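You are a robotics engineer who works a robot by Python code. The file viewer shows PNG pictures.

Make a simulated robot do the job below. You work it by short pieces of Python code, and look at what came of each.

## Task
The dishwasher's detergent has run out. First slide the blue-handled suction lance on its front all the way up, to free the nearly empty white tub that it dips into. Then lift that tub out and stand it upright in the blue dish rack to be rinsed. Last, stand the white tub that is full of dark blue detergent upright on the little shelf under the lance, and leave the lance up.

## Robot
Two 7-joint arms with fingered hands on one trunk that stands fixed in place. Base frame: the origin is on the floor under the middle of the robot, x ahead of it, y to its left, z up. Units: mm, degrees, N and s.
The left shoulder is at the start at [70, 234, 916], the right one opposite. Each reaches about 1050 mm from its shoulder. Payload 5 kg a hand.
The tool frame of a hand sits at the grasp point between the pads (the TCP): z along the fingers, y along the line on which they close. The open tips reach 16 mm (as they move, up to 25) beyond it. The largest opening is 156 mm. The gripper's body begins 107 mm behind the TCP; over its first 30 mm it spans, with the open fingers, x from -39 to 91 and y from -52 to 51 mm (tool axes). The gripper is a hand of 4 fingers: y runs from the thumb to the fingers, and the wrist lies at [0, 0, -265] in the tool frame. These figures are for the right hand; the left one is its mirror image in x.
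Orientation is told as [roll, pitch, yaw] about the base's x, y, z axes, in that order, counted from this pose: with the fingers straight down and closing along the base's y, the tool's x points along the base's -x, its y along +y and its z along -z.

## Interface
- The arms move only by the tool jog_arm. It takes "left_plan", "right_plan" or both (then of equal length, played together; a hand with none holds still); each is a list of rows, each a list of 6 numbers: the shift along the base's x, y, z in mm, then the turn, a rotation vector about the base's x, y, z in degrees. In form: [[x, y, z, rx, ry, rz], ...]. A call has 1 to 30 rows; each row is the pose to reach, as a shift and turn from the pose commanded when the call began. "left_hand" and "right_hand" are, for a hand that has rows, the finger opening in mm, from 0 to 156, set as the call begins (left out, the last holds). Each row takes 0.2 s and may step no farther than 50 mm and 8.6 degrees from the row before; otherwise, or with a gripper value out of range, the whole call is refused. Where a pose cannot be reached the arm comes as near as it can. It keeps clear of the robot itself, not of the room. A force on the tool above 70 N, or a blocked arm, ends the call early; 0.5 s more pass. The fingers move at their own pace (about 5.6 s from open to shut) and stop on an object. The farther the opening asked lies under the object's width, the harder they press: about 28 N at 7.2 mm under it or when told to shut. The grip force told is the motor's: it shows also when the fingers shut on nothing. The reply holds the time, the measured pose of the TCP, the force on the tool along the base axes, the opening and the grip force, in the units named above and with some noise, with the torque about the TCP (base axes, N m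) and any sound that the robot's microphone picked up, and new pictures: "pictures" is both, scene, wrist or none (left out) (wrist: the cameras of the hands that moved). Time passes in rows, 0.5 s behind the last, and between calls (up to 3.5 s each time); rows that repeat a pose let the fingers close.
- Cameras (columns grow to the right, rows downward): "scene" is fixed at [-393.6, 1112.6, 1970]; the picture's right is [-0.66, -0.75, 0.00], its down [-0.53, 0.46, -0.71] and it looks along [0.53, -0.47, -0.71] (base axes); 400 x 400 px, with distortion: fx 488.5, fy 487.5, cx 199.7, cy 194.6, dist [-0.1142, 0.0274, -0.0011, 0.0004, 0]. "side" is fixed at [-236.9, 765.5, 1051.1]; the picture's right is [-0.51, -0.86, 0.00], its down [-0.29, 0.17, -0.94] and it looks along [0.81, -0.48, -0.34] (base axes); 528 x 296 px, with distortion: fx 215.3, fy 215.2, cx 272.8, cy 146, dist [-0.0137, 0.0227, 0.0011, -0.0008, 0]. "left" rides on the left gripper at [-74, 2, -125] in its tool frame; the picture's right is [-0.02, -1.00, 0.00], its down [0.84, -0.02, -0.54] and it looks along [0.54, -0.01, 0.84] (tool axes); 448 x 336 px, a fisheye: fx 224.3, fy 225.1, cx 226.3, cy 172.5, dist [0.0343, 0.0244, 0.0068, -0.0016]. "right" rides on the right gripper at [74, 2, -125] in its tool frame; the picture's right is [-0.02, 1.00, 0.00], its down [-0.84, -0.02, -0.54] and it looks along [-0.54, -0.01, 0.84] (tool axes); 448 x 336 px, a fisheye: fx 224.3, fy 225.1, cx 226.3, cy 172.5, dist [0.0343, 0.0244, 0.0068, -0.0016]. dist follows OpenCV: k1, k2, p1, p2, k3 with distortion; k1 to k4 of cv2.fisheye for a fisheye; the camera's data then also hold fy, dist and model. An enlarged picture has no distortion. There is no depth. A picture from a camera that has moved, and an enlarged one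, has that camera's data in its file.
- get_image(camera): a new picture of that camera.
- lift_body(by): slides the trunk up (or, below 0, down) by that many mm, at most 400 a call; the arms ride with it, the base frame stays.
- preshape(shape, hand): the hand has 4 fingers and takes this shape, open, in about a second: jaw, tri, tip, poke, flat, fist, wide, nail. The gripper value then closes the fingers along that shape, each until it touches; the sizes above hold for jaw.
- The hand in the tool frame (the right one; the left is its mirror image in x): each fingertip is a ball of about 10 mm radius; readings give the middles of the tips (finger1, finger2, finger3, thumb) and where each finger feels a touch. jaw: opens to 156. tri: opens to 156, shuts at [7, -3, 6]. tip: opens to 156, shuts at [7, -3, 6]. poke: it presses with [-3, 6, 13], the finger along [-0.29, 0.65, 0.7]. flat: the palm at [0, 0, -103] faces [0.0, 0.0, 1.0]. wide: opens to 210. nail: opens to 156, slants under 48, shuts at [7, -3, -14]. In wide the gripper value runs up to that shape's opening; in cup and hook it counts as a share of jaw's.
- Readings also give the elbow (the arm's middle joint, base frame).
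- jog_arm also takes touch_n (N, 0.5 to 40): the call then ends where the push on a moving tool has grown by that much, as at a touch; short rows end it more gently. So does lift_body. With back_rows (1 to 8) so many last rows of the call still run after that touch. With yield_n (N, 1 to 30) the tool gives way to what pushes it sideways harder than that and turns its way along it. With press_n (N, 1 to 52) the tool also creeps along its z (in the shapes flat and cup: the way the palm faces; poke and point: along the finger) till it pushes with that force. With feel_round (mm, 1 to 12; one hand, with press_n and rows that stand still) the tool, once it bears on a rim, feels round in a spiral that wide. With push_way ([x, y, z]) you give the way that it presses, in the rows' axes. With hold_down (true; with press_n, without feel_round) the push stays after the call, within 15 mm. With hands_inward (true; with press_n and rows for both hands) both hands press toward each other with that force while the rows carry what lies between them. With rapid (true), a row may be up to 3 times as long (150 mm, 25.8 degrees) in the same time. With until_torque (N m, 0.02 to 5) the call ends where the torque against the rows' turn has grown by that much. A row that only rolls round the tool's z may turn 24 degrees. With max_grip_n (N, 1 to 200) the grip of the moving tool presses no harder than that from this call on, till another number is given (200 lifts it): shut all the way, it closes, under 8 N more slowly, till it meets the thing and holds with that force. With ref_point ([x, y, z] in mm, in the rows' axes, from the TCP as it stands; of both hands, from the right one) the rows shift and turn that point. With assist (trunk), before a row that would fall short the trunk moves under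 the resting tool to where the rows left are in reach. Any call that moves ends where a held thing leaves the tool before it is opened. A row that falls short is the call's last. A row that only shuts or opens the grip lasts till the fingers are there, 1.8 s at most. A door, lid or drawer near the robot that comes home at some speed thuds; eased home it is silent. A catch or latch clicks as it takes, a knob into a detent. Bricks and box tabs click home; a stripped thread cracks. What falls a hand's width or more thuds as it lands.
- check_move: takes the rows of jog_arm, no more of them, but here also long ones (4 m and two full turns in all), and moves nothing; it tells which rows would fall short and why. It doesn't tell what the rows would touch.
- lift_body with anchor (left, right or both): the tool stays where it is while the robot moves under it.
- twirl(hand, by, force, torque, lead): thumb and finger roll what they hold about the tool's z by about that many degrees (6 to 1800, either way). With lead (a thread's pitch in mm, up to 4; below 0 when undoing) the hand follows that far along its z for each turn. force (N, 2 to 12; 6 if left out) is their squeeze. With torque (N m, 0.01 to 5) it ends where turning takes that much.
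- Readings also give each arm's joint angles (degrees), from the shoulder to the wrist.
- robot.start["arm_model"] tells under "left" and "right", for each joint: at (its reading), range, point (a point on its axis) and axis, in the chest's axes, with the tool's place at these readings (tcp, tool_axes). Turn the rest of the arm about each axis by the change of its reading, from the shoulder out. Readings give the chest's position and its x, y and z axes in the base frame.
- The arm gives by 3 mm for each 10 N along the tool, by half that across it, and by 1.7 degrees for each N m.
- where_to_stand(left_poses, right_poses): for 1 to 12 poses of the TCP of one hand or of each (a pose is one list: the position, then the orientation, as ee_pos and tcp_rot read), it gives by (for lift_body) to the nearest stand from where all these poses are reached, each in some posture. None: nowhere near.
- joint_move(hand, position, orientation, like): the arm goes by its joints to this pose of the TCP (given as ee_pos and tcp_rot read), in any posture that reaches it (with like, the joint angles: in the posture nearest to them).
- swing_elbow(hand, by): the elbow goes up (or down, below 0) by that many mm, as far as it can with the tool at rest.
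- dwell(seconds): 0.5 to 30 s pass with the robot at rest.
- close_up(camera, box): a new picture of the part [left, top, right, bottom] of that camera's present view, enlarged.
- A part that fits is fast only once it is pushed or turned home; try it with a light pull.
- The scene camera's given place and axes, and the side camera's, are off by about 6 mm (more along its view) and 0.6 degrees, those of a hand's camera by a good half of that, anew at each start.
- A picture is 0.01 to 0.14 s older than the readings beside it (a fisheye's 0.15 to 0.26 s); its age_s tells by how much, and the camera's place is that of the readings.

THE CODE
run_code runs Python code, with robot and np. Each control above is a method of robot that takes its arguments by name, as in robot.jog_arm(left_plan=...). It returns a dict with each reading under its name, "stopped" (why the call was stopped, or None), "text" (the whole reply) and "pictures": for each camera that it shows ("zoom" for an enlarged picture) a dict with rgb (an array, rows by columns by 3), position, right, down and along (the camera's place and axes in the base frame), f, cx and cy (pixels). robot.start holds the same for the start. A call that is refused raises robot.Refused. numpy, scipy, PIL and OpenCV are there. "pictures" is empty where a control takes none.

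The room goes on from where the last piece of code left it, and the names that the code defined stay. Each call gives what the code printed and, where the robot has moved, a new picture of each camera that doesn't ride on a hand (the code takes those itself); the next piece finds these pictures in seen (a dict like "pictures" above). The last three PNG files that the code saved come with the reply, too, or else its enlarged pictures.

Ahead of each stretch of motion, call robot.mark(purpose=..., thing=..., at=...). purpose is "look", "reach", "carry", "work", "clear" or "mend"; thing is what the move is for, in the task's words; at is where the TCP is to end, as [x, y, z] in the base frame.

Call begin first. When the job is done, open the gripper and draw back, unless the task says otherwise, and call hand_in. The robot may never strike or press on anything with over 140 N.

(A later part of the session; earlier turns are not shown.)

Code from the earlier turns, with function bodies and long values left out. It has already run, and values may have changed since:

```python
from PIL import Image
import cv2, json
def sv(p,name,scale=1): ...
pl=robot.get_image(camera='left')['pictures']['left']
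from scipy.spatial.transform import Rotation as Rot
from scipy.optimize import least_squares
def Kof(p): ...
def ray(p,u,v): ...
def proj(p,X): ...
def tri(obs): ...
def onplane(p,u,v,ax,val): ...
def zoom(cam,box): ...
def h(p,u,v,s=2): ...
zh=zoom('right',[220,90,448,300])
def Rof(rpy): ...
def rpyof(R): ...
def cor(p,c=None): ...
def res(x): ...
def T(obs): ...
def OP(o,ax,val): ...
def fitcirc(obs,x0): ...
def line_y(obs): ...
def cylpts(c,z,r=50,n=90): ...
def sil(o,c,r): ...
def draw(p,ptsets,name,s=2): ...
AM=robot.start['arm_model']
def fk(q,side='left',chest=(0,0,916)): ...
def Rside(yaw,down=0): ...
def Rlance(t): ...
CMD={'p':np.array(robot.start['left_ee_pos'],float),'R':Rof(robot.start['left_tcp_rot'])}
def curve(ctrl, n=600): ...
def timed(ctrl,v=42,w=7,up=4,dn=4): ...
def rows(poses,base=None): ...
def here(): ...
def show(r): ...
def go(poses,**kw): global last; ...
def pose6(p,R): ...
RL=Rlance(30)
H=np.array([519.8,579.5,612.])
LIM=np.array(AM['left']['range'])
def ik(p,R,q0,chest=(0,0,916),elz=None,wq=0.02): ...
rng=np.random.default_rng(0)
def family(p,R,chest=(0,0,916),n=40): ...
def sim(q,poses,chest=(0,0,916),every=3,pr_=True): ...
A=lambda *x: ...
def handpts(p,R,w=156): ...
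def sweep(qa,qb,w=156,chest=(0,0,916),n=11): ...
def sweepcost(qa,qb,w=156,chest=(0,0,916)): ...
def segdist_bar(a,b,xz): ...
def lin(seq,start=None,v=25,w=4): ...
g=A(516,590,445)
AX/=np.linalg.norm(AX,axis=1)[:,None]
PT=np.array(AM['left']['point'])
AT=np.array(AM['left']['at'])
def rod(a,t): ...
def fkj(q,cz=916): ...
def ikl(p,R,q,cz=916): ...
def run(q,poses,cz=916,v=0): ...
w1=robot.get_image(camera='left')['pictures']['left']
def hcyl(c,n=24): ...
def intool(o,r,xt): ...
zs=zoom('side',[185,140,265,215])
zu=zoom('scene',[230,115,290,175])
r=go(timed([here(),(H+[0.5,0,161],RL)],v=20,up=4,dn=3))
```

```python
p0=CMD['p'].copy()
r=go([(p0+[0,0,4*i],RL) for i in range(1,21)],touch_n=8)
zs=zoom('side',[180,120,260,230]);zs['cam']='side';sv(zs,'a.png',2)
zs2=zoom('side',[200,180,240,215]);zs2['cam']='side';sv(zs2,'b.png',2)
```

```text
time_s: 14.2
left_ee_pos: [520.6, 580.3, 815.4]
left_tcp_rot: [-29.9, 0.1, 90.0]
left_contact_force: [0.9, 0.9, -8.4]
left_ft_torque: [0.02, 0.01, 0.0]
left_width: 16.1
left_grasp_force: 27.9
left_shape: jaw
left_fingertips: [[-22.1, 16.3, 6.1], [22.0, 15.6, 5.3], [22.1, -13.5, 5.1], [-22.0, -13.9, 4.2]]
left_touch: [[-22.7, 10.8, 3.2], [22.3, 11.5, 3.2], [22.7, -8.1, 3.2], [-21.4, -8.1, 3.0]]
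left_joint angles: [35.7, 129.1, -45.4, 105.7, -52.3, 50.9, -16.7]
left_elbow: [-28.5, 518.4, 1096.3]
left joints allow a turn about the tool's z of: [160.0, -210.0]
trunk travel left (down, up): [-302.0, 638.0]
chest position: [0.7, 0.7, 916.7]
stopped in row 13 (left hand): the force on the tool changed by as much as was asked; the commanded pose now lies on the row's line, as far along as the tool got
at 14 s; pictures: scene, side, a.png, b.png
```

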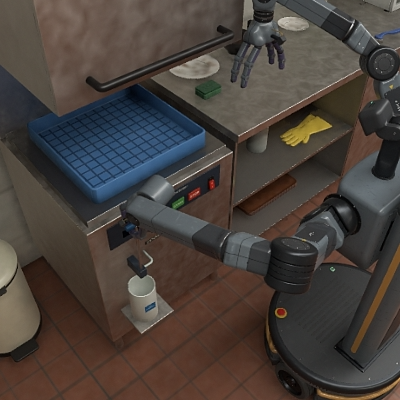

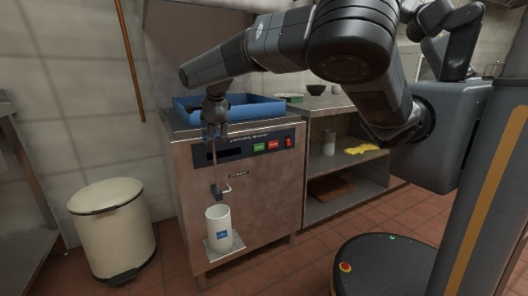

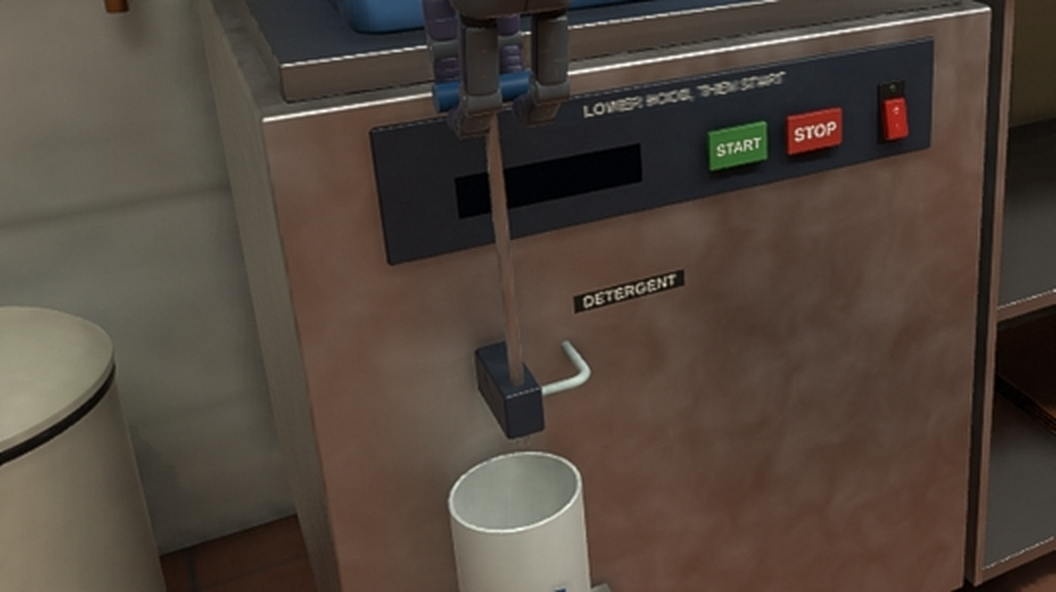

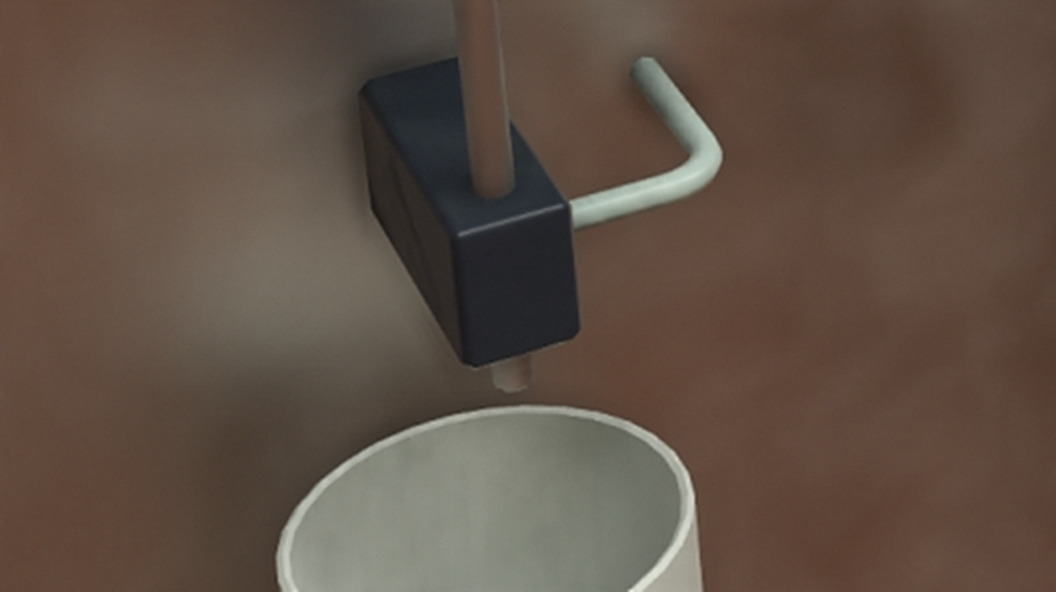

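```python
print('tip',OP(h(zs2,512,383),0,519.8),'bracket bottom',OP(h(zs2,525,352),0,505))
CMD['p']=A(520.3,579.5,815.6);CMD['R']=RL
top=CMD['p'].copy();off=top-RL[:,2]*50
def ck(seq):
    t=robot.check_move(left_plan=rows(seq))['text'].split('\n')[0]
    return t.replace('left hand would fall short: ','').replace(' at its end (1 is at the shoulder)','')[:110]
for yaw in (0,-15,-30):
  for dn in (0,20):
    Rs=Rside(yaw,dn);b=g-Rs[:,2]*120
    for nm,mid in (('direct',[(A(420,590,850),RL)]),('downfirst',[(A(420,600,850),RL),(A(420,640,520),RL)]),('left',[(A(430,720,850),RL)]),('turnfirst',[(A(450,700,900),Rside(yaw,60))]),('turnfirst2',[(A(450,700,900),Rs)])):
        seq=[(off,RL)]+mid+[(b,Rs),(g,Rs),(b+[0,0,10],Rs),(b+[0,50,615],Rs),(A(780,480,1060),Rs),(A(780,480,972),Rs)]
        print(yaw,dn,nm,len(seq),ck(seq))
```

```text
tip [519.8 580.5 529.9] bracket bottom [505.  580.4 547.4]
0 0 direct 8 row 6, 7 (row 6: joint 2; short by 246.0 mm and 0.0 degrees; another posture of the arm reaches the last pose;
0 0 downfirst 9 row 7, 8 (row 7: joint 2; short by 245.0 mm and 0.0 degrees; another posture of the arm reaches the last pose;
0 0 left 8 row 3, 4, 5, 6, 7 (row 3: joint 2; short by 184.0 mm and 45.0 degrees; another posture of the arm reaches the 
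0 0 turnfirst 8 row 3, 4, 5, 6, 7 (row 3: joint 2, 7; short by 189.0 mm and 26.0 degrees; another posture of the arm reaches t
0 0 turnfirst2 8 row 3, 4, 5, 6 (row 3: joint 2, 7; short by 418.0 mm and 0.0 degrees; another posture of the arm reaches the l
0 20 direct 8 row 3, 4, 5, 6, 7 (row 3: joint 2, 7; short by 78.0 mm and 21.0 degrees; another posture of the arm reaches th
0 20 downfirst 9 row 4, 5, 6, 7, 8 (row 4: joint 2, 3, 7; short by 16.0 mm and 24.0 degrees; another posture of the arm reaches
0 20 left 8 row 3, 4, 5, 6, 7 (row 3: joint 2, 7; short by 73.0 mm and 18.0 degrees; another posture of the arm reaches th
0 20 turnfirst 8 row 3, 4, 5, 6, 7 (row 3: joint 2, 7; short by 85.0 mm and 9.0 degrees; another posture of the arm reaches the
0 20 turnfirst2 8 row 3, 4, 5, 6, 7 (row 3: joint 2, 7; short by 212.0 mm and 0.0 degrees; another posture of the arm reaches th
-15 0 direct 8 row 3, 4, 5, 6, 8 (row 3: joint 2, 7; short by 177.0 mm and 49.0 degrees; another posture of the arm reaches t
-15 0 downfirst 9 row 4, 5, 6, 7, 9 (row 4: joint 2, 3, 7; short by 40.0 mm and 53.0 degrees; another posture of the arm reaches
-15 0 left 8 row 3, 4, 5, 6, 8 (row 3: joint 2, 7; short by 150.0 mm and 40.0 degrees; another posture of the arm reaches t
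-15 0 turnfirst 8 row 3, 4, 5, 6, 8 (row 3: joint 2, 7; short by 174.0 mm and 26.0 degrees; another posture of the arm reaches t
-15 0 turnfirst2 8 row 3, 4, 5, 6, 8 (row 3: joint 2, 7; short by 350.0 mm and 0.0 degrees; another posture of the arm reaches th
-15 20 direct 8 row 3, 4, 5, 6 (row 3: joint 2, 7; short by 61.0 mm and 18.0 degrees; another posture of the arm reaches the l
-15 20 downfirst 9 row 4, 5, 6, 7 (row 4: joint 2, 7; short by 10.0 mm and 22.0 degrees; another posture of the arm reaches the l
-15 20 left 8 row 3, 4, 5, 6 (row 3: joint 2, 7; short by 59.0 mm and 16.0 degrees; another posture of the arm reaches the l
-15 20 turnfirst 8 row 3, 4, 5, 6 (row 3: joint 2, 7; short by 81.0 mm and 9.0 degrees; another posture of the arm reaches the la
-15 20 turnfirst2 8 row 3, 4, 5, 6 (row 3: joint 2, 7; short by 166.0 mm and 0.0 degrees; another posture of the arm reaches the l
-30 0 direct 8 row 3, 4, 5, 6 (row 3: joint 2, 7; short by 134.0 mm and 39.0 degrees; another posture of the arm reaches the 
-30 0 downfirst 9 row 4, 5, 6, 7 (row 4: joint 2, 3, 7; short by 31.0 mm and 48.0 degrees; another posture of the arm reaches th
-30 0 left 8 row 3, 4, 5, 6 (row 3: joint 2, 7; short by 117.0 mm and 35.0 degrees; another posture of the arm reaches the 
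-30 0 turnfirst 8 row 3, 4, 5, 6 (row 3: joint 2, 7; short by 170.0 mm and 25.0 degrees; another posture of the arm reaches the 
-30 0 turnfirst2 8 row 3, 4, 5, 6 (row 3: joint 2, 7; short by 289.0 mm and 1.0 degrees; another posture of the arm reaches the l
-30 20 direct 8 row 3, 4, 5, 6 (row 3: joint 2, 7; short by 51.0 mm and 16.0 degrees; another posture of the arm reaches the l
-30 20 downfirst 9 row 4, 5, 6, 7 (row 4: joint 2, 7; short by 7.0 mm and 22.0 degrees; another posture of the arm reaches the la
-30 20 left 8 row 3, 4, 5, 6 (row 3: joint 2, 7; short by 51.0 mm and 16.0 degrees; another posture of the arm reaches the l
-30 20 turnfirst 8 row 3, 4, 5, 6 (row 3: joint 2, 7; short by 95.0 mm and 10.0 degrees; another posture of the arm reaches the l
-30 20 turnfirst2 8 row 3, 4, 5, 6 (row 3: joint 2, 7; short by 153.0 mm and 1.0 degrees; another posture of the arm reaches the l
at 14 s; pictures: scene, side
```

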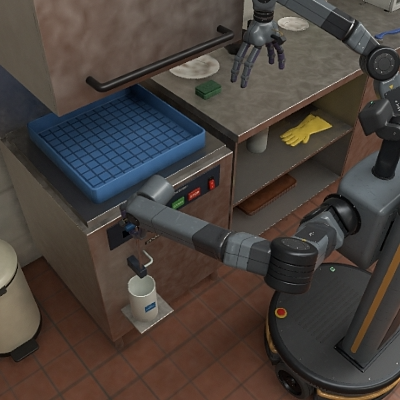

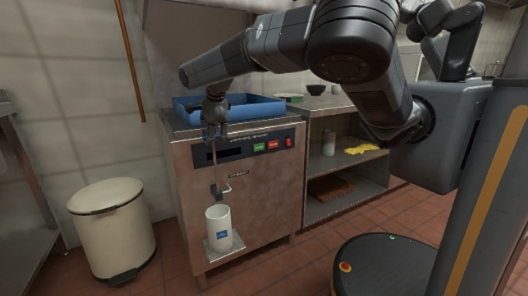

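```python
from scipy.optimize import minimize
BOX=[((585,80,0),(1250,718,832)),((650,155,830),(1140,640,902)),((505,543,525),(590,617,830)),((450,498,295),(590,660,498)),((590,78,1250),(1250,720,1900)),((515,170,1300),(595,640,1335))]
def bdist(X,boxes=BOX):
    d=np.full(len(X),1e9)
    for lo,hi in boxes:
        lo=np.array(lo);hi=np.array(hi);e=np.maximum(lo-X,X-hi);d=np.minimum(d,np.linalg.norm(np.maximum(e,0),axis=1)+np.minimum(e.max(1),0))
    return d
def clear(q,w=140,cz=916,boxes=BOX):
    p,R,J,pts=fkj(q,cz);hp=handpts(p,R,w);arm=np.array([pts[3]+(pts[5]-pts[3])*t for t in(0,.33,.66,1)])
    return min(bdist(hp,boxes).min(),bdist(arm,boxes).min()-65),p,R
qn=np.array(r['left_joint angles'])
off=top+A(-45,0,60)
qa,_=run(qn,lin([(off,RL)]));print(qa)
def ikj(p,R,qs,j,val,cz=916):
    def f(q):
        pp,RR,_,_=fkj(q,cz);return list(pp-p)+list(200*Rot.from_matrix(RR@R.T).as_rotvec())+[0.2*(q[j]-val)]
    return least_squares(f,qs,bounds=(LIM[:,0],LIM[:,1])).x
def pathstat(Q,n=9):
    qs=[Q[0]]+[a+(b-a)*t for a,b in zip(Q[:-1],Q[1:]) for t in np.arange(1,n+1)/n]
    o=[clear(q) for q in qs];ps=np.array([x[1] for x in o]);c=np.array([x[0] for x in o])
    rot=sum(np.degrees(np.arccos(np.clip((np.trace(a[2].T@b[2])-1)/2,-1,1))) for a,b in zip(o[:-1],o[1:]))
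    return np.linalg.norm(np.diff(ps,axis=0),axis=1).sum(),rot,c,ps
best={}
for yaw in (0,-15):
    Rs=Rside(yaw);b=g-Rs[:,2]*125+[0,0,25]
    qb=ikj(b,Rs,A(-20,5,60,95,110,-70,-5),0,-25)
    def cost(x):
        L,ro,c,ps=pathstat([qa,x,qb]);return L+2*ro+(np.maximum(45-c[2:-2],0)**2).sum()*.3
    x0=(qa+qb)/2
    s_=minimize(cost,x0,method='L-BFGS-B',bounds=[(a+5,b_-5) for a,b_ in LIM])
    L,ro,c,ps=pathstat([qa,s_.x,qb]);print(yaw,np.round(s_.x),np.round(qb),round(L),round(ro),np.linalg.norm(b-off));print(np.c_[ps,c].round().T);best[yaw]=(s_.x,qb)
```

```text
[ 43.  135.7 -46.6 107.6 -48.3  57.7 -19.7]
0 [-24. 118.  -4.  37. -10. 104. -12.] [-25.  -7.  62. 105. 110. -62.  -3.] 1198 318 414.400892856181
[[475. 488. 502. 517. 532. 544. 554. 560. 561. 556. 618. 643. 624. 574. 518. 475. 450. 428. 391.]
 [579. 598. 611. 621. 629. 636. 644. 654. 667. 682. 703. 767. 862. 941. 961. 911. 811. 696. 590.]
 [876. 887. 898. 909. 918. 925. 931. 936. 940. 943. 920. 913. 872. 773. 636. 509. 433. 424. 470.]
 [ 78.  72.  58.  48.  43.  45.  49.  54.  63.  77.  44.  45.  59. 128. 151. 135.  41. -13.  43.]]
-15 [  34.  142.  142.    7. -157.  106. -164.] [-25.  11.  60.  89. 118. -75.  -5.] 3245 546 415.6371069946749
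[[ 475.  497.  455.  344.  186.   24.  -98. -151. -133.  -68.  -77. -109. -136. -131.  -67.   64.  226.  354.  395.]
 [ 579.  623.  620.  589.  559.  555.  583.  631.  666.  663.  765.  858.  950. 1053. 1156. 1203. 1122.  899.  622.]
 [ 876. 1079. 1297. 1484. 1606. 1652. 1640. 1598. 1558. 1534. 1566. 1546. 1472. 1346. 1164.  928.  675.  497.  470.]
 [  78.   84.   19.  152.  326.  482.  566.  574.  579.  551.  536.  494.  430.  385.  372.  385.  386.  163.   50.]]
at 14 s; pictures: none, as the robot has not moved
```

```python
def bfk(Q):
    n=len(Q);R=np.tile(np.eye(3),(n,1,1));t=np.zeros((n,3));ps=[];ax=[]
    for i in range(7):
        ps.append(R@PT[i]+t);ax.append(R@AX[i]);a=AX[i];K=np.array([[0,-a[2],a[1]],[a[2],0,-a[0]],[-a[1],a[0],0]]);th=np.radians(Q[:,i]-AT[i])[:,None,None]
        Ri=np.eye(3)+np.sin(th)*K+(1-np.cos(th))*(K@K);t=np.einsum('nij,nj->ni',R,PT[i]-Ri@PT[i])+t;R=R@Ri
    p=R@np.array(AM['left']['tcp'])+t;ps=np.stack(ps,1);ax=np.stack(ax,1)
    J=np.concatenate([np.cross(ax,p[:,None]-ps),200*ax],2).transpose(0,2,1)
    return p,R@np.array(AM['left']['tool_axes']).T,J,ps
def allsol(p,R,cz=916,n=900):
    Q=rng.uniform(LIM[:,0],LIM[:,1],(n,7));p=np.array(p,float)-[0,0,cz]
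    for it in range(25):
        pp,RR,J,ps=bfk(Q);e=np.c_[p-pp,200*Rot.from_matrix(R@RR.transpose(0,2,1)).as_rotvec()]
        dq=np.einsum('nji,nj->ni',J,np.linalg.solve(J@J.transpose(0,2,1)+50*np.eye(6),e[...,None])[...,0])
        dq*=np.minimum(1,0.5/np.abs(dq).max(1).clip(1e-9))[:,None];Q=(Q+np.degrees(dq)+180)%360-180
    mg=np.minimum(Q-LIM[:,0],LIM[:,1]-Q).min(1);ok=(np.linalg.norm(e,axis=1)<1)&(mg>0)
    Q=Q[ok];ps=ps[ok];S=PT[1];u=p-265*R[:,2]-S;u/=np.linalg.norm(u);dn=A(0,0,-1)+u*u[2];dn/=np.linalg.norm(dn);o=np.cross(u,dn)
    E=ps[:,3]-S;return Q,np.degrees(np.arctan2(E@o,E@dn)),mg[ok],ps[:,3]+[0,0,cz]
def corridor(paths,name):
    W=0;cols=[]
    for poses,cz in paths:
        for p,R in poses: cols.append((p,allsol(p,R,cz)))
        cols.append(None)
    im=np.full((800,len(cols)*26+50,3),255,np.uint8)
    for a in range(-90,271,45): cv2.line(im,(40,int((a+90)*2)+10),(im.shape[1],int((a+90)*2)+10),(220,220,220));cv2.putText(im,str(a),(0,int((a+90)*2)+14),0,.4,(0,0,0))
    for i,c in enumerate(cols):
        if c is None: continue
        p,(Q,sw,mg,E)=c
        for q,s_,m in zip(Q,sw,mg):
            k=int(q[4]+q[6]>0)*2+int(q[5]>0);col=[(255,0,0),(255,160,0),(0,0,255),(0,170,0)][k]
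            if q[1]>90: col=tuple(int(.35*x+165) for x in col)
            cv2.circle(im,(50+i*26+k*5,int(((s_+90)%360)*2)+10),2 if m>8 else 1,col,-1)
        for j in range(3): cv2.putText(im,str(int(p[j]/10)),(46+i*26,750+j*15),0,.33,(0,0,0))
    Image.fromarray(im).save(name)
def Y(x,y,z,yaw,dn=0): return (A(x,y,z),Rside(yaw,dn))
pa=lin([Y(410,590,455,0),Y(410,620,1060,0),Y(780,480,1060,0),Y(780,480,972,0)],Y(516,590,445,0),v=90,w=20)
pb=lin([Y(516,740,455,0),Y(516,740,1060,0),Y(780,520,1060,0),Y(780,520,972,0)],Y(516,590,445,0),v=90,w=20)
pc=lin([Y(516,740,455,-25),Y(516,740,1060,-25),Y(780,520,1060,-25),Y(780,520,972,-25)],Y(516,590,445,0),v=90,w=20)
corridor([(pa,916),(pb,916),(pc,916)],'a.png')
pf=[Y(840,-342,570,-37)]+lin([Y(520,-100,590,-37),Y(500,250,470,-25),Y(520,579,445,-10)],Y(840,-342,570,-37),v=90,w=20)
corridor([(pf,716),(pf,816),(pf,886)],'b.png')
```

```text
at 14 s; pictures: a.png, b.png
```

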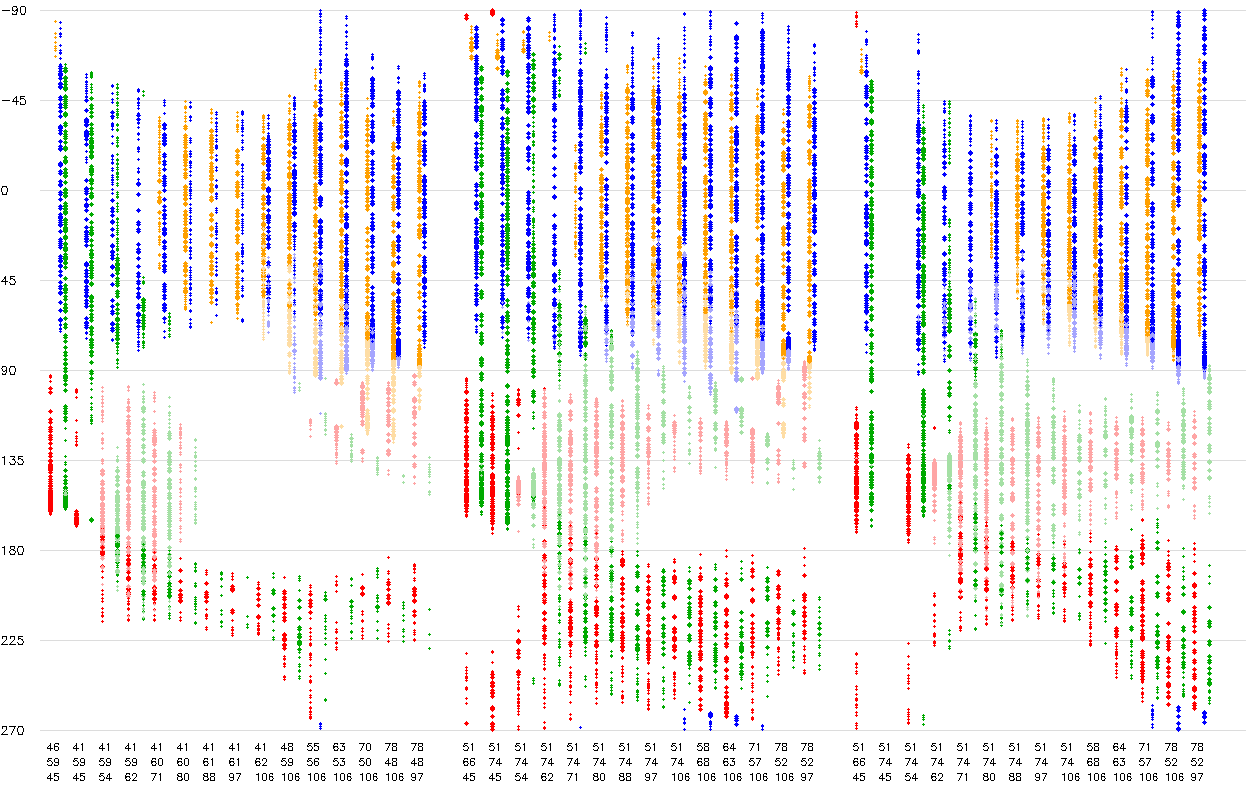

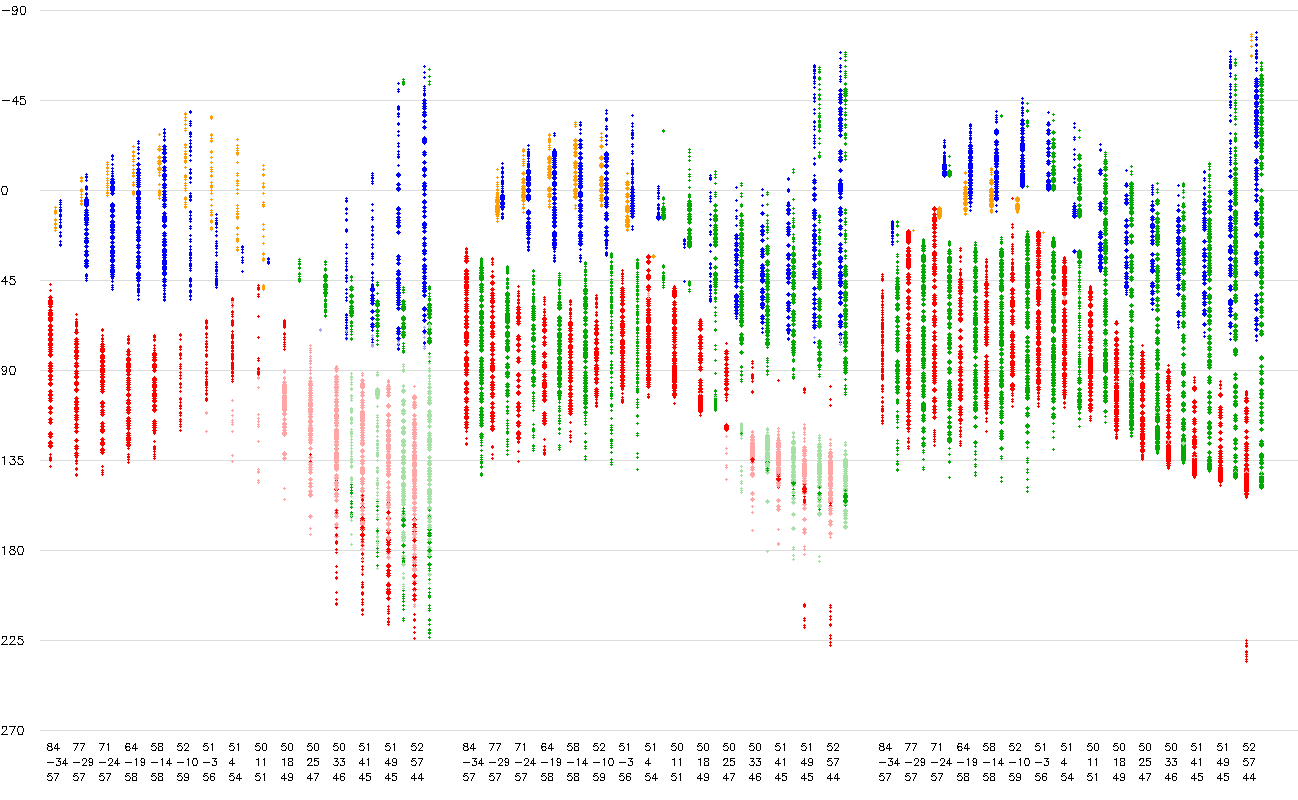

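```python
off=top-RL[:,2]*45
for yaw in (0,8,15):
    Rs=Rside(yaw);b=g-Rs[:,2]*120
    for nm,mid in (('direct',[(A(420,590,850),RL)]),('downfirst',[(A(420,590,850),RL),(A(410,590,650),RL)])):
      for y2,yy,xx in ((-25,720,500),(-10,720,490),(-25,760,520),(-40,720,480)):
        seq=[(off,RL)]+mid+[(b,Rs),(g,Rs),(A(xx-10,yy-20,470),Rside(0)),Y(xx,yy,700,y2),Y(xx,yy,1060,y2),Y(780,520,1060,y2),Y(780,520,972,y2)]
        print(yaw,nm,y2,yy,len(seq),ck(seq))
```

```text
0 direct -25 720 9 every row is in reach
0 direct -10 720 9 every row is in reach
0 direct -25 760 9 every row is in reach
0 direct -40 720 9 every row is in reach
0 downfirst -25 720 10 every row is in reach
0 downfirst -10 720 10 every row is in reach
0 downfirst -25 760 10 every row is in reach
0 downfirst -40 720 10 every row is in reach
8 direct -25 720 9 row 3, 4 (row 3: joint 2, 5; short by 154.0 mm and 39.0 degrees; another posture of the arm reaches the last p
8 direct -10 720 9 row 3, 4 (row 3: joint 2, 5; short by 154.0 mm and 39.0 degrees; another posture of the arm reaches the last p
8 direct -25 760 9 row 3, 4 (row 3: joint 2, 5; short by 154.0 mm and 39.0 degrees; another posture of the arm reaches the last p
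8 direct -40 720 9 row 3, 4 (row 3: joint 2, 5; short by 154.0 mm and 39.0 degrees; another posture of the arm reaches the last p
8 downfirst -25 720 10 every row is in reach
8 downfirst -10 720 10 every row is in reach
8 downfirst -25 760 10 every row is in reach
8 downfirst -40 720 10 every row is in reach
15 direct -25 720 9 row 3, 4, 5, 6 (row 3: joint 2, 5; short by 163.0 mm and 40.0 degrees; another posture of the arm reaches the 
15 direct -10 720 9 row 3, 4, 5 (row 3: joint 2, 5; short by 163.0 mm and 40.0 degrees; another posture of the arm reaches the las
15 direct -25 760 9 row 3, 4, 5, 6 (row 3: joint 2, 5; short by 163.0 mm and 40.0 degrees; another posture of the arm reaches the 
15 direct -40 720 9 row 3, 4, 5, 6 (row 3: joint 2, 5; short by 163.0 mm and 40.0 degrees; another posture of the arm reaches the 
15 downfirst -25 720 10 row 4, 5, 6, 7 (row 4: joint 2, 5; short by 93.0 mm and 44.0 degrees; another posture of the arm reaches the l
15 downfirst -10 720 10 row 4, 5, 6 (row 4: joint 2, 5; short by 93.0 mm and 44.0 degrees; another posture of the arm reaches the last
15 downfirst -25 760 10 row 4, 5, 6, 7 (row 4: joint 2, 5; short by 93.0 mm and 44.0 degrees; another posture of the arm reaches the l
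15 downfirst -40 720 10 row 4, 5, 6, 7 (row 4: joint 2, 5; short by 93.0 mm and 44.0 degrees; another posture of the arm reaches the l
at 14 s; pictures: scene, side
```

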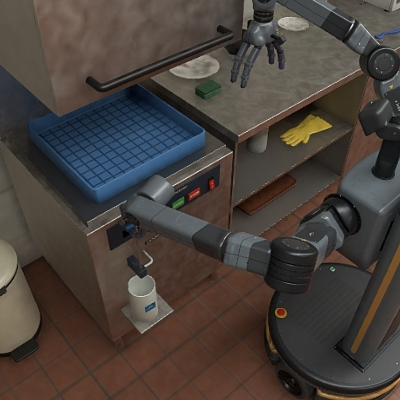

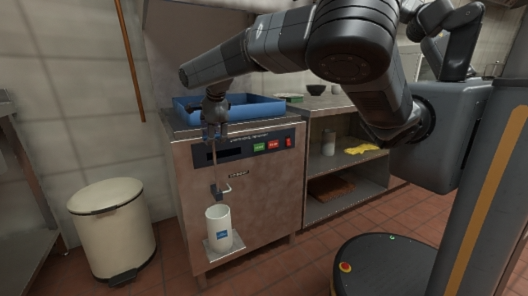

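```python
def handballs(w):
    t=w/2+10;d=46+(t-31)*(78.5-46)/57;pp=57+(t-31)*9.5/57
    L=[]
    for x in(-22,22):
        for s in(-1,1): L+=[[x,s*t,6,11],[x,s*(t+d)/2,-10,12],[x,s*d,-26,14],[x,s*(pp+6),-58,16],[x,s*45,-90,15],[x,s*30,-125,24]]
    L+=[[-74,0,-128,24],[0,0,-160,50],[0,0,-210,50],[0,0,-265,70]]
    return np.array(L,float)
def hclear(poses,w,boxes=BOX):
    out=[]
    for i,(p,R) in enumerate(poses):
        B=handballs(w[i] if hasattr(w,'__len__') else w);out.append(round((bdist(p+B[:,:3]@R.T,boxes)-B[:,3]).min()))
    return out
RT=Rside(3);TUB=A(516.3,590.5,450);G=TUB+RT[:,2]*2;bq=G-RT[:,2]*105
pl2=timed([here(),(top-RL[:,2]*55,RL),(A(395,585,850),RL),(A(390,585,660),RL),(A(385,585,470),RT),(bq,RT)],v=42,w=7.5,up=3,dn=3)
print(len(pl2));print(hclear(pl2,[min(132,30+5.6*(i+1)) for i in range(len(pl2))]))
rest=[(G,RT),(A(490,700,480),Rside(0)),Y(500,720,700,-25),Y(500,720,1070,-25),Y(780,520,1070,-25),Y(780,520,975,-25)]
print(ck(pl2[-24:]+rest));print(np.array([p for p,R in pl2]).round().T)
```

```text
23
[-13, 5, 26, 42, 53, 60, 60, 59, 58, 57, 57, 58, 60, 62, 65, 56, 43, 33, 30, 31, 26, 18, 16]
every row is in reach
[[518. 506. 474. 433. 405. 395. 392. 391. 390. 389. 389. 388. 388. 388. 387. 387. 388. 389. 390. 394. 400. 411. 413.]
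 [580. 580. 581. 583. 584. 585. 585. 585. 585. 585. 585. 585. 585. 585. 585. 585. 585. 585. 585. 585. 585. 585. 585.]
 [819. 836. 855. 854. 824. 783. 742. 700. 663. 637. 617. 600. 584. 571. 558. 545. 531. 517. 502. 485. 466. 452. 450.]]
at 14 s; pictures: scene, side
```

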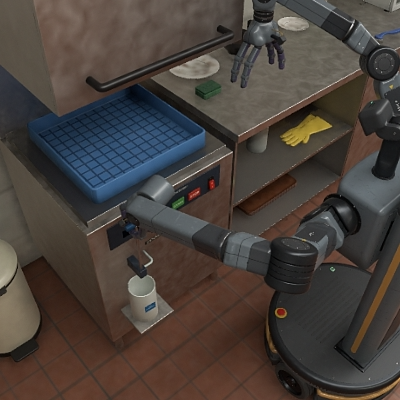

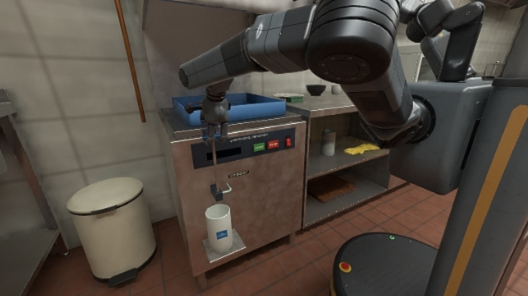

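```python
robot.mark(purpose='clear',thing='suction lance',at=[float(x) for x in top])
r=go([here()],left_hand=36)
t=ck(pl2+rest);print(t)
if t.startswith('every'):
    robot.mark(purpose='reach',thing='nearly empty white tub',at=[float(x) for x in G])
    r=go(pl2,left_hand=132)
    w3=robot.get_image(camera='left')['pictures']['left'];w3['cam']='left'
    draw(w3,[cylpts(TUB,494.7,50,60),cylpts(TUB,311,50,60)],'a.png')
    zs=zoom('side',[170,120,270,260]);zs['cam']='side';draw(zs,[hcyl(H+[0,0,201])],'b.png')
```

```text
time_s: 17.2
left_ee_pos: [522.2, 579.0, 813.4]
left_tcp_rot: [-30.0, 0.1, 89.9]
left_contact_force: [0.2, 0.1, 0.5]
left_mean force: [-0.32, 0.23, -0.89]
left_ft_torque: [0.0, 0.02, -0.05]
left_width: 36.1
left_grasp_force: 0.0
left_shape: jaw
left_fingertips: [[-21.9, 26.9, 5.6], [21.4, 27.8, 6.0], [22.0, -28.0, 7.0], [-22.1, -27.4, 6.2]]
left_joint angles: [35.5, 128.8, -45.5, 105.6, -52.4, 50.7, -16.7]
left_elbow: [-27.4, 521.9, 1093.3]
left joints allow a turn about the tool's z of: [160.0, -210.0]
trunk travel left (down, up): [-302.0, 638.0]
chest position: [0.1, -0.1, 916.1]
every row is in reach
time_s: 22.7
left_ee_pos: [412.5, 583.5, 450.7]
left_tcp_rot: [-165.4, -89.7, 168.2]
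left_contact_force: [-0.4, 0.1, 0.5]
left_ft_torque: [0.01, -0.03, 0.02]
left_width: 130.6
left_grasp_force: 0.1
left_shape: jaw
left_fingertips: [[-22.1, 76.2, 5.5], [21.8, 75.2, 7.1], [21.2, -75.1, 6.2], [-22.2, -76.7, 6.0]]
left_joint angles: [25.0, 87.1, -106.6, 84.1, -86.7, -81.8, -87.3]
left_elbow: [80.1, 583.0, 867.2]
left joints allow a turn about the tool's z of: [80.0, -260.0]
trunk travel left (down, up): [-302.0, 638.0]
chest position: [-0.2, -0.8, 917.3]
at 23 s; pictures: scene, side, a.png, b.png
```

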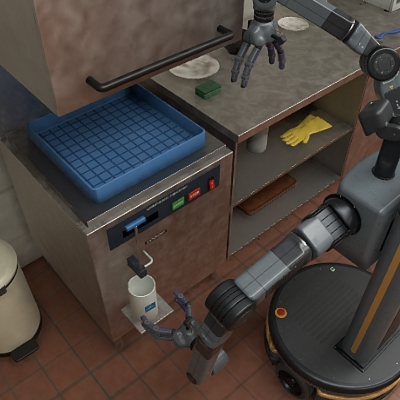

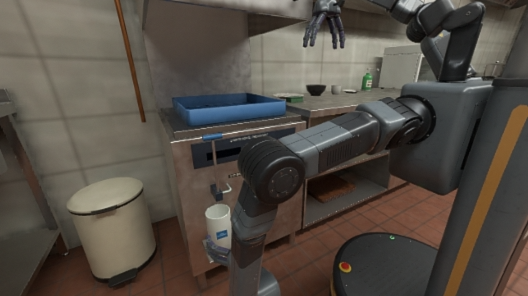

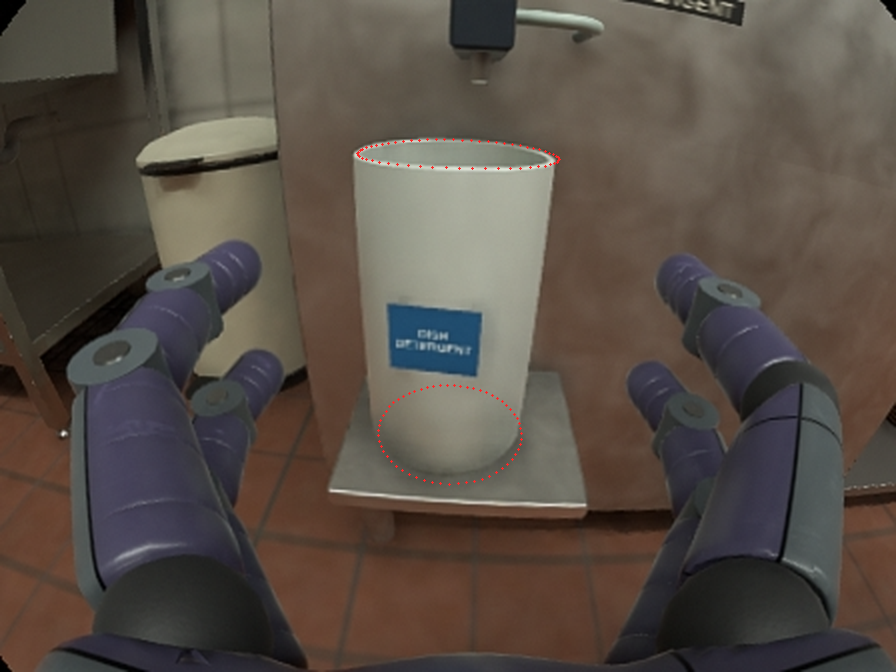

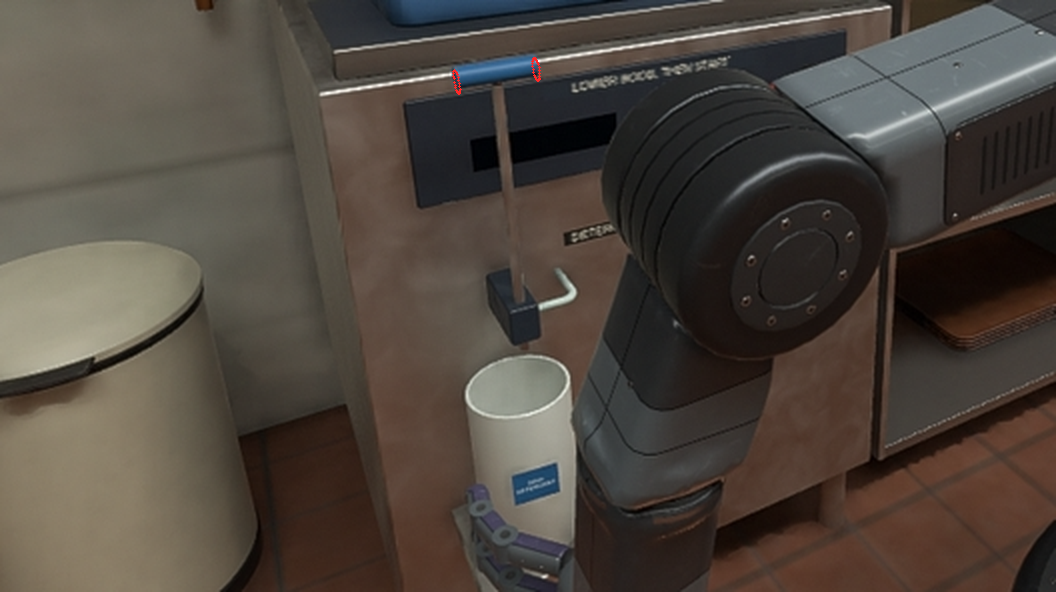

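```python
G=A(518.5,591.5,450)
print(ck([(G,RT)]+rest[1:]))
r=go(timed([here(),(G,RT)],v=25,up=2,dn=3),left_hand=122)
if not r['stopped']:
    r=go([here()],left_hand=85,max_grip_n=18)
    w4=robot.get_image(camera='left')['pictures']['left'];w4['cam']='left'
    draw(w4,[cylpts(TUB,494.7,50,60)],'a.png')
    zs=zoom('scene',[20,80,215,215]);zs['cam']='scene';zrack=zs;sv(zs,'b.png',2)
```

```text
every row is in reach
time_s: 24.3
left_ee_pos: [518.6, 591.1, 450.4]
left_tcp_rot: [76.6, -89.8, -73.5]
left_contact_force: [-0.2, 0.2, -0.5]
left_ft_torque: [0.03, 0.01, -0.02]
left_width: 120.8
left_grasp_force: 0.1
left_shape: jaw
left_fingertips: [[-21.9, 70.4, 5.8], [21.9, 70.0, 6.1], [21.9, -69.8, 6.7], [-21.8, -70.4, 5.6]]
left_joint angles: [30.1, 82.7, -99.8, 78.1, -87.3, -69.3, -86.4]
left_elbow: [101.7, 575.4, 844.4]
left joints allow a turn about the tool's z of: [80.0, -250.0]
trunk travel left (down, up): [-302.0, 638.0]
chest position: [-0.1, -0.6, 917.3]
time_s: 25.6
left_ee_pos: [518.6, 591.2, 450.7]
left_tcp_rot: [79.4, -89.8, -76.4]
left_contact_force: [1.2, 0.2, 0.0]
left_mean force: [-0.07, 0.41, -0.12]
left_ft_torque: [-0.04, -0.01, 0.03]
left_width: 89.7
left_grasp_force: 17.9
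left_shape: jaw
left_fingertips: [[-22.0, 51.7, 5.6], [21.2, 51.8, 5.9], [22.3, -54.7, 5.7], [-22.1, -56.4, 6.3]]
left_touch: [[-22.0, 46.3, 2.8], [21.7, 46.5, 2.5], [22.2, -48.5, 5.3], [-22.5, -50.4, -4.8]]
left_joint angles: [30.2, 82.7, -99.8, 78.2, -87.3, -69.3, -86.4]
left_elbow: [101.7, 575.4, 844.4]
left joints allow a turn about the tool's z of: [80.0, -250.0]
trunk travel left (down, up): [-302.0, 638.0]
chest position: [-0.1, -0.6, 917.3]
at 26 s; pictures: scene, side, a.png, b.png
```

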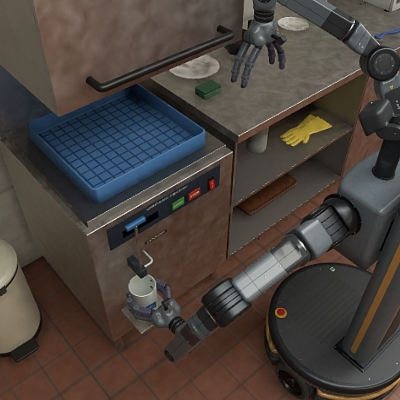

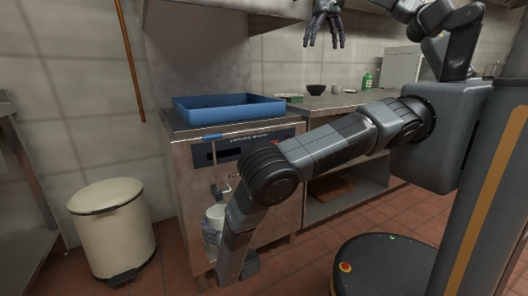

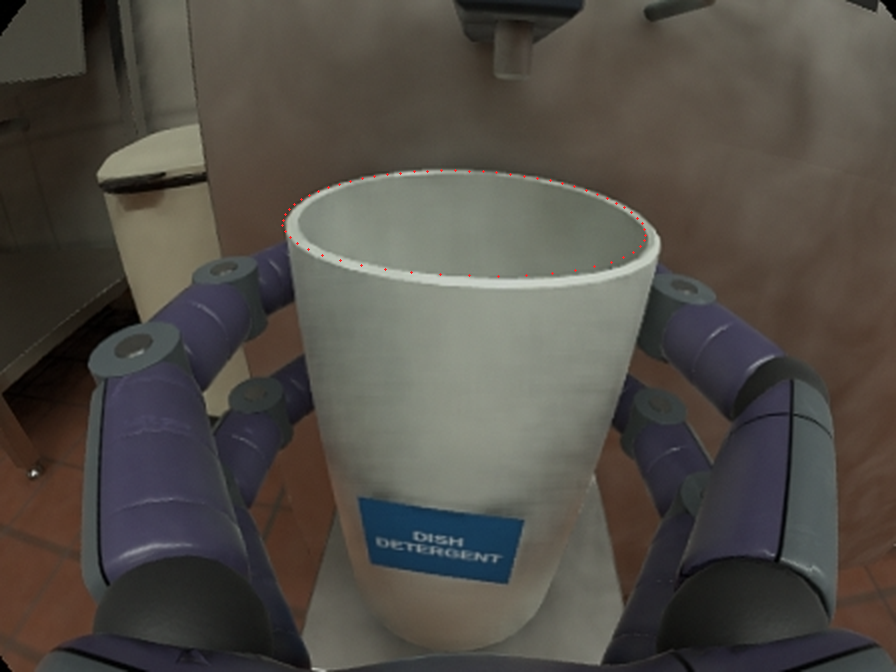

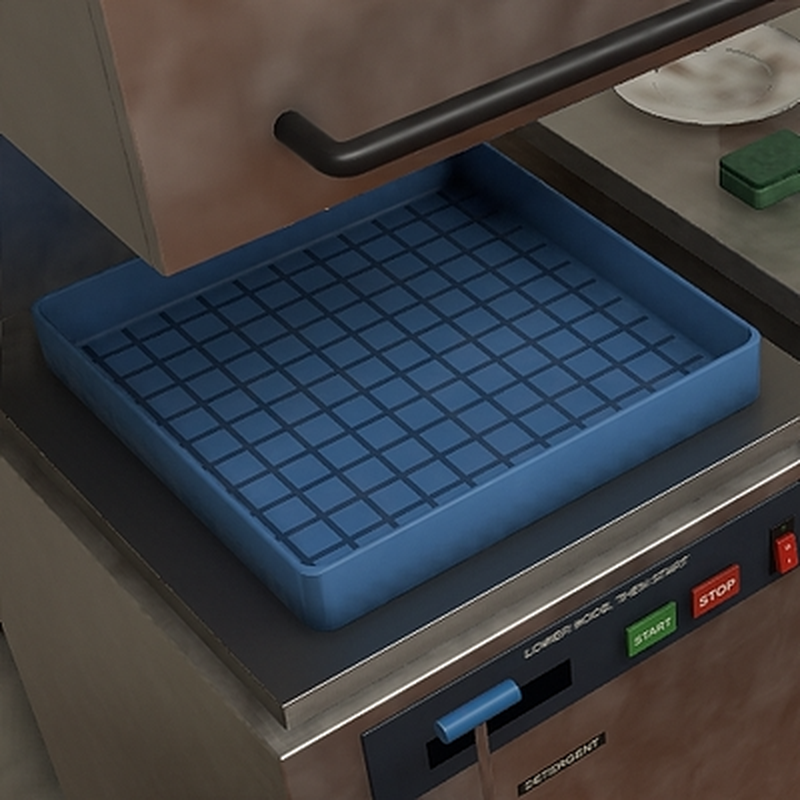

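```python
BOX2=[BOX[0],BOX[1],((505,564,528),(590,595,587)),((513,573,528),(527,586,825)),((508,543,800),(532,616,826)),((515,514,560),(590,566,572)),((450,498,295),(590,660,311)),BOX[4],BOX[5],((570,130,690),(590,400,760))]
def tclear(poses,dzb,dzt,boxes):
    return [round(bdist(np.concatenate([cylpts(p-3*R[:,2],p[2]+dz,50,36) for dz in np.linspace(dzb,dzt,10)]),boxes).min()) for p,R in poses]
RK=A(790,490,992);yk=-28
ctrl=[here(),(G+[0,0,16],RT),Y(490,650,466,0),Y(485,730,480,-5),Y(485,730,760,-25),Y(490,725,1090,yk),Y(790,490,1090,yk),(RK,Rside(yk))]
pl3=timed(ctrl,v=47,w=6,up=7,dn=5);print(len(pl3));print(np.array([p for p,R in pl3]).round().T)
print(tclear(pl3,-139,45,BOX2));print(hclear(pl3,97,BOX2));print(ck(pl3))
Rk=Rside(yk);rk=A(790,490,972)
nxt=[(rk,Rk),(rk-Rk[:,2]*110+[0,0,10],Rk),Y(520,400,970,-50),Y(510,300,850,-55),Y(510,100,680,-55),Y(600,-160,630,-37),Y(842,-343,630,-37)]
print(ck(pl3[3::2]+nxt))
print('rack floor',T([h(zrack,449,189),h(zh,137,597)]), OP(h(zrack,449,189),1,168))
```

```text
30
[[ 518.  518.  513.  503.  493.  487.  486.  485.  485.  485.  485.  485.  486.  486.  487.  487.  491.  504.  527.  558.  593.  629.  665.  701.  737.  767.
   785.  789.  790.  790.]
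 [ 592.  593.  602.  623.  654.  694.  719.  727.  730.  730.  730.  730.  729.  729.  728.  728.  724.  714.  696.  672.  645.  616.  588.  559.  532.  508.
   494.  490.  490.  490.]
 [ 451.  456.  463.  466.  468.  474.  510.  556.  601.  647.  694.  740.  786.  832.  878.  925.  970. 1013. 1049. 1072. 1085. 1090. 1089. 1085. 1074. 1053.
  1025. 1003.  993.  992.]]
[1, 6, 13, 16, 18, 24, 52, 54, 54, 54, 54, 53, 53, 52, 52, 51, 47, 54, 78, 60, 45, 49, 48, 44, 33, 12, -16, -34, -27, -29]
[46, 47, 36, 29, 28, 42, 57, 67, 70, 81, 85, 68, 59, 59, 66, 93, 127, 162, 173, 144, 119, 90, 71, 67, 78, 99, 73, 51, 41, 40]
every row is in reach
every row is in reach
rack floor (array([1113.3,  189.4,  842.5]), [2.5, 2.5]) [1147.3  168.   814.1]
at 26 s; pictures: scene, side
```

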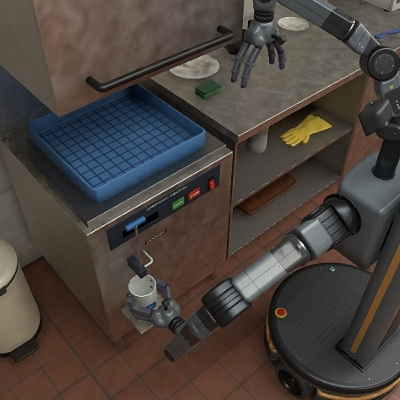

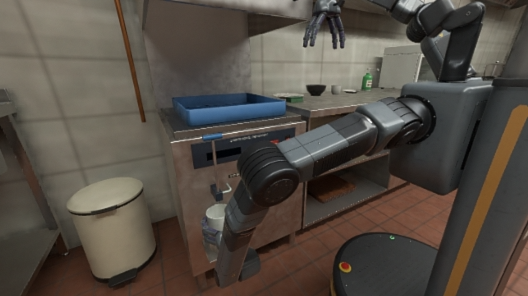

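```python
robot.mark(purpose='carry',thing='nearly empty white tub into the blue dish rack',at=[790.,490.,976.])
r=go(pl3)
w5=robot.get_image(camera='left')['pictures']['left'];w5['cam']='left';sv(w5,'a.png',2)
if not r['stopped'] and np.linalg.norm(np.array(r['left_ee_pos'])-RK)<6:
    r=go([(RK-[0,0,2.5*i],Rk) for i in range(1,13)],touch_n=3)
zs=zoom('side',[160,50,300,140]);zs['cam']='side';sv(zs,'b.png',2)
zs=zoom('scene',[40,70,180,210]);zs['cam']='scene';sv(zs,'c.png',2)
```

```text
time_s: 31.9
left_ee_pos: [791.6, 490.3, 992.4]
left_tcp_rot: [85.4, -89.9, -113.4]
left_contact_force: [-0.1, 0.3, -1.7]
left_ft_torque: [-0.03, -0.02, 0.04]
left_width: 89.1
left_grasp_force: 16.5
left_shape: jaw
left_fingertips: [[-22.0, 51.7, 5.6], [21.2, 51.8, 5.9], [22.3, -54.7, 5.7], [-22.1, -56.4, 6.3]]
left_touch: [[-21.9, 46.7, 3.0], [22.0, 45.9, 3.1], [21.9, -48.2, 5.8], [-22.2, -51.7, -5.4]]
left_joint angles: [-15.3, 123.9, 0.4, 77.4, -134.4, -39.0, -12.5]
left_elbow: [155.8, 526.5, 1099.0]
left joints allow a turn about the tool's z of: [170.0, -190.0]
trunk travel left (down, up): [-302.0, 638.0]
chest position: [0.2, -0.5, 917.7]
time_s: 34.3
left_ee_pos: [789.8, 489.0, 973.7]
left_tcp_rot: [25.2, -89.9, -53.2]
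left_contact_force: [-0.6, 0.5, -0.7]
left_ft_torque: [-0.03, 0.0, -0.01]
left_width: 89.1
left_grasp_force: 16.7
left_shape: jaw
left_fingertips: [[-22.0, 51.7, 5.6], [21.2, 51.8, 5.9], [22.3, -54.7, 5.7], [-22.1, -56.4, 6.3]]
left_touch: [[-22.1, 46.0, 3.4], [22.1, 45.7, 3.4], [22.0, -47.7, 5.1], [-22.9, -50.3, -5.5]]
left_joint angles: [-16.7, 122.6, 1.0, 77.8, -134.0, -38.8, -14.6]
left_elbow: [156.4, 526.4, 1086.1]
left joints allow a turn about the tool's z of: [170.0, -190.0]
trunk travel left (down, up): [-302.0, 638.0]
chest position: [-0.1, -0.6, 917.7]
stopped in row 10 (left hand): the force on the tool changed by as much as was asked; the commanded pose now lies on the row's line, as far along as the tool got
at 34 s; pictures: scene, side, a.png, b.png, c.png
```

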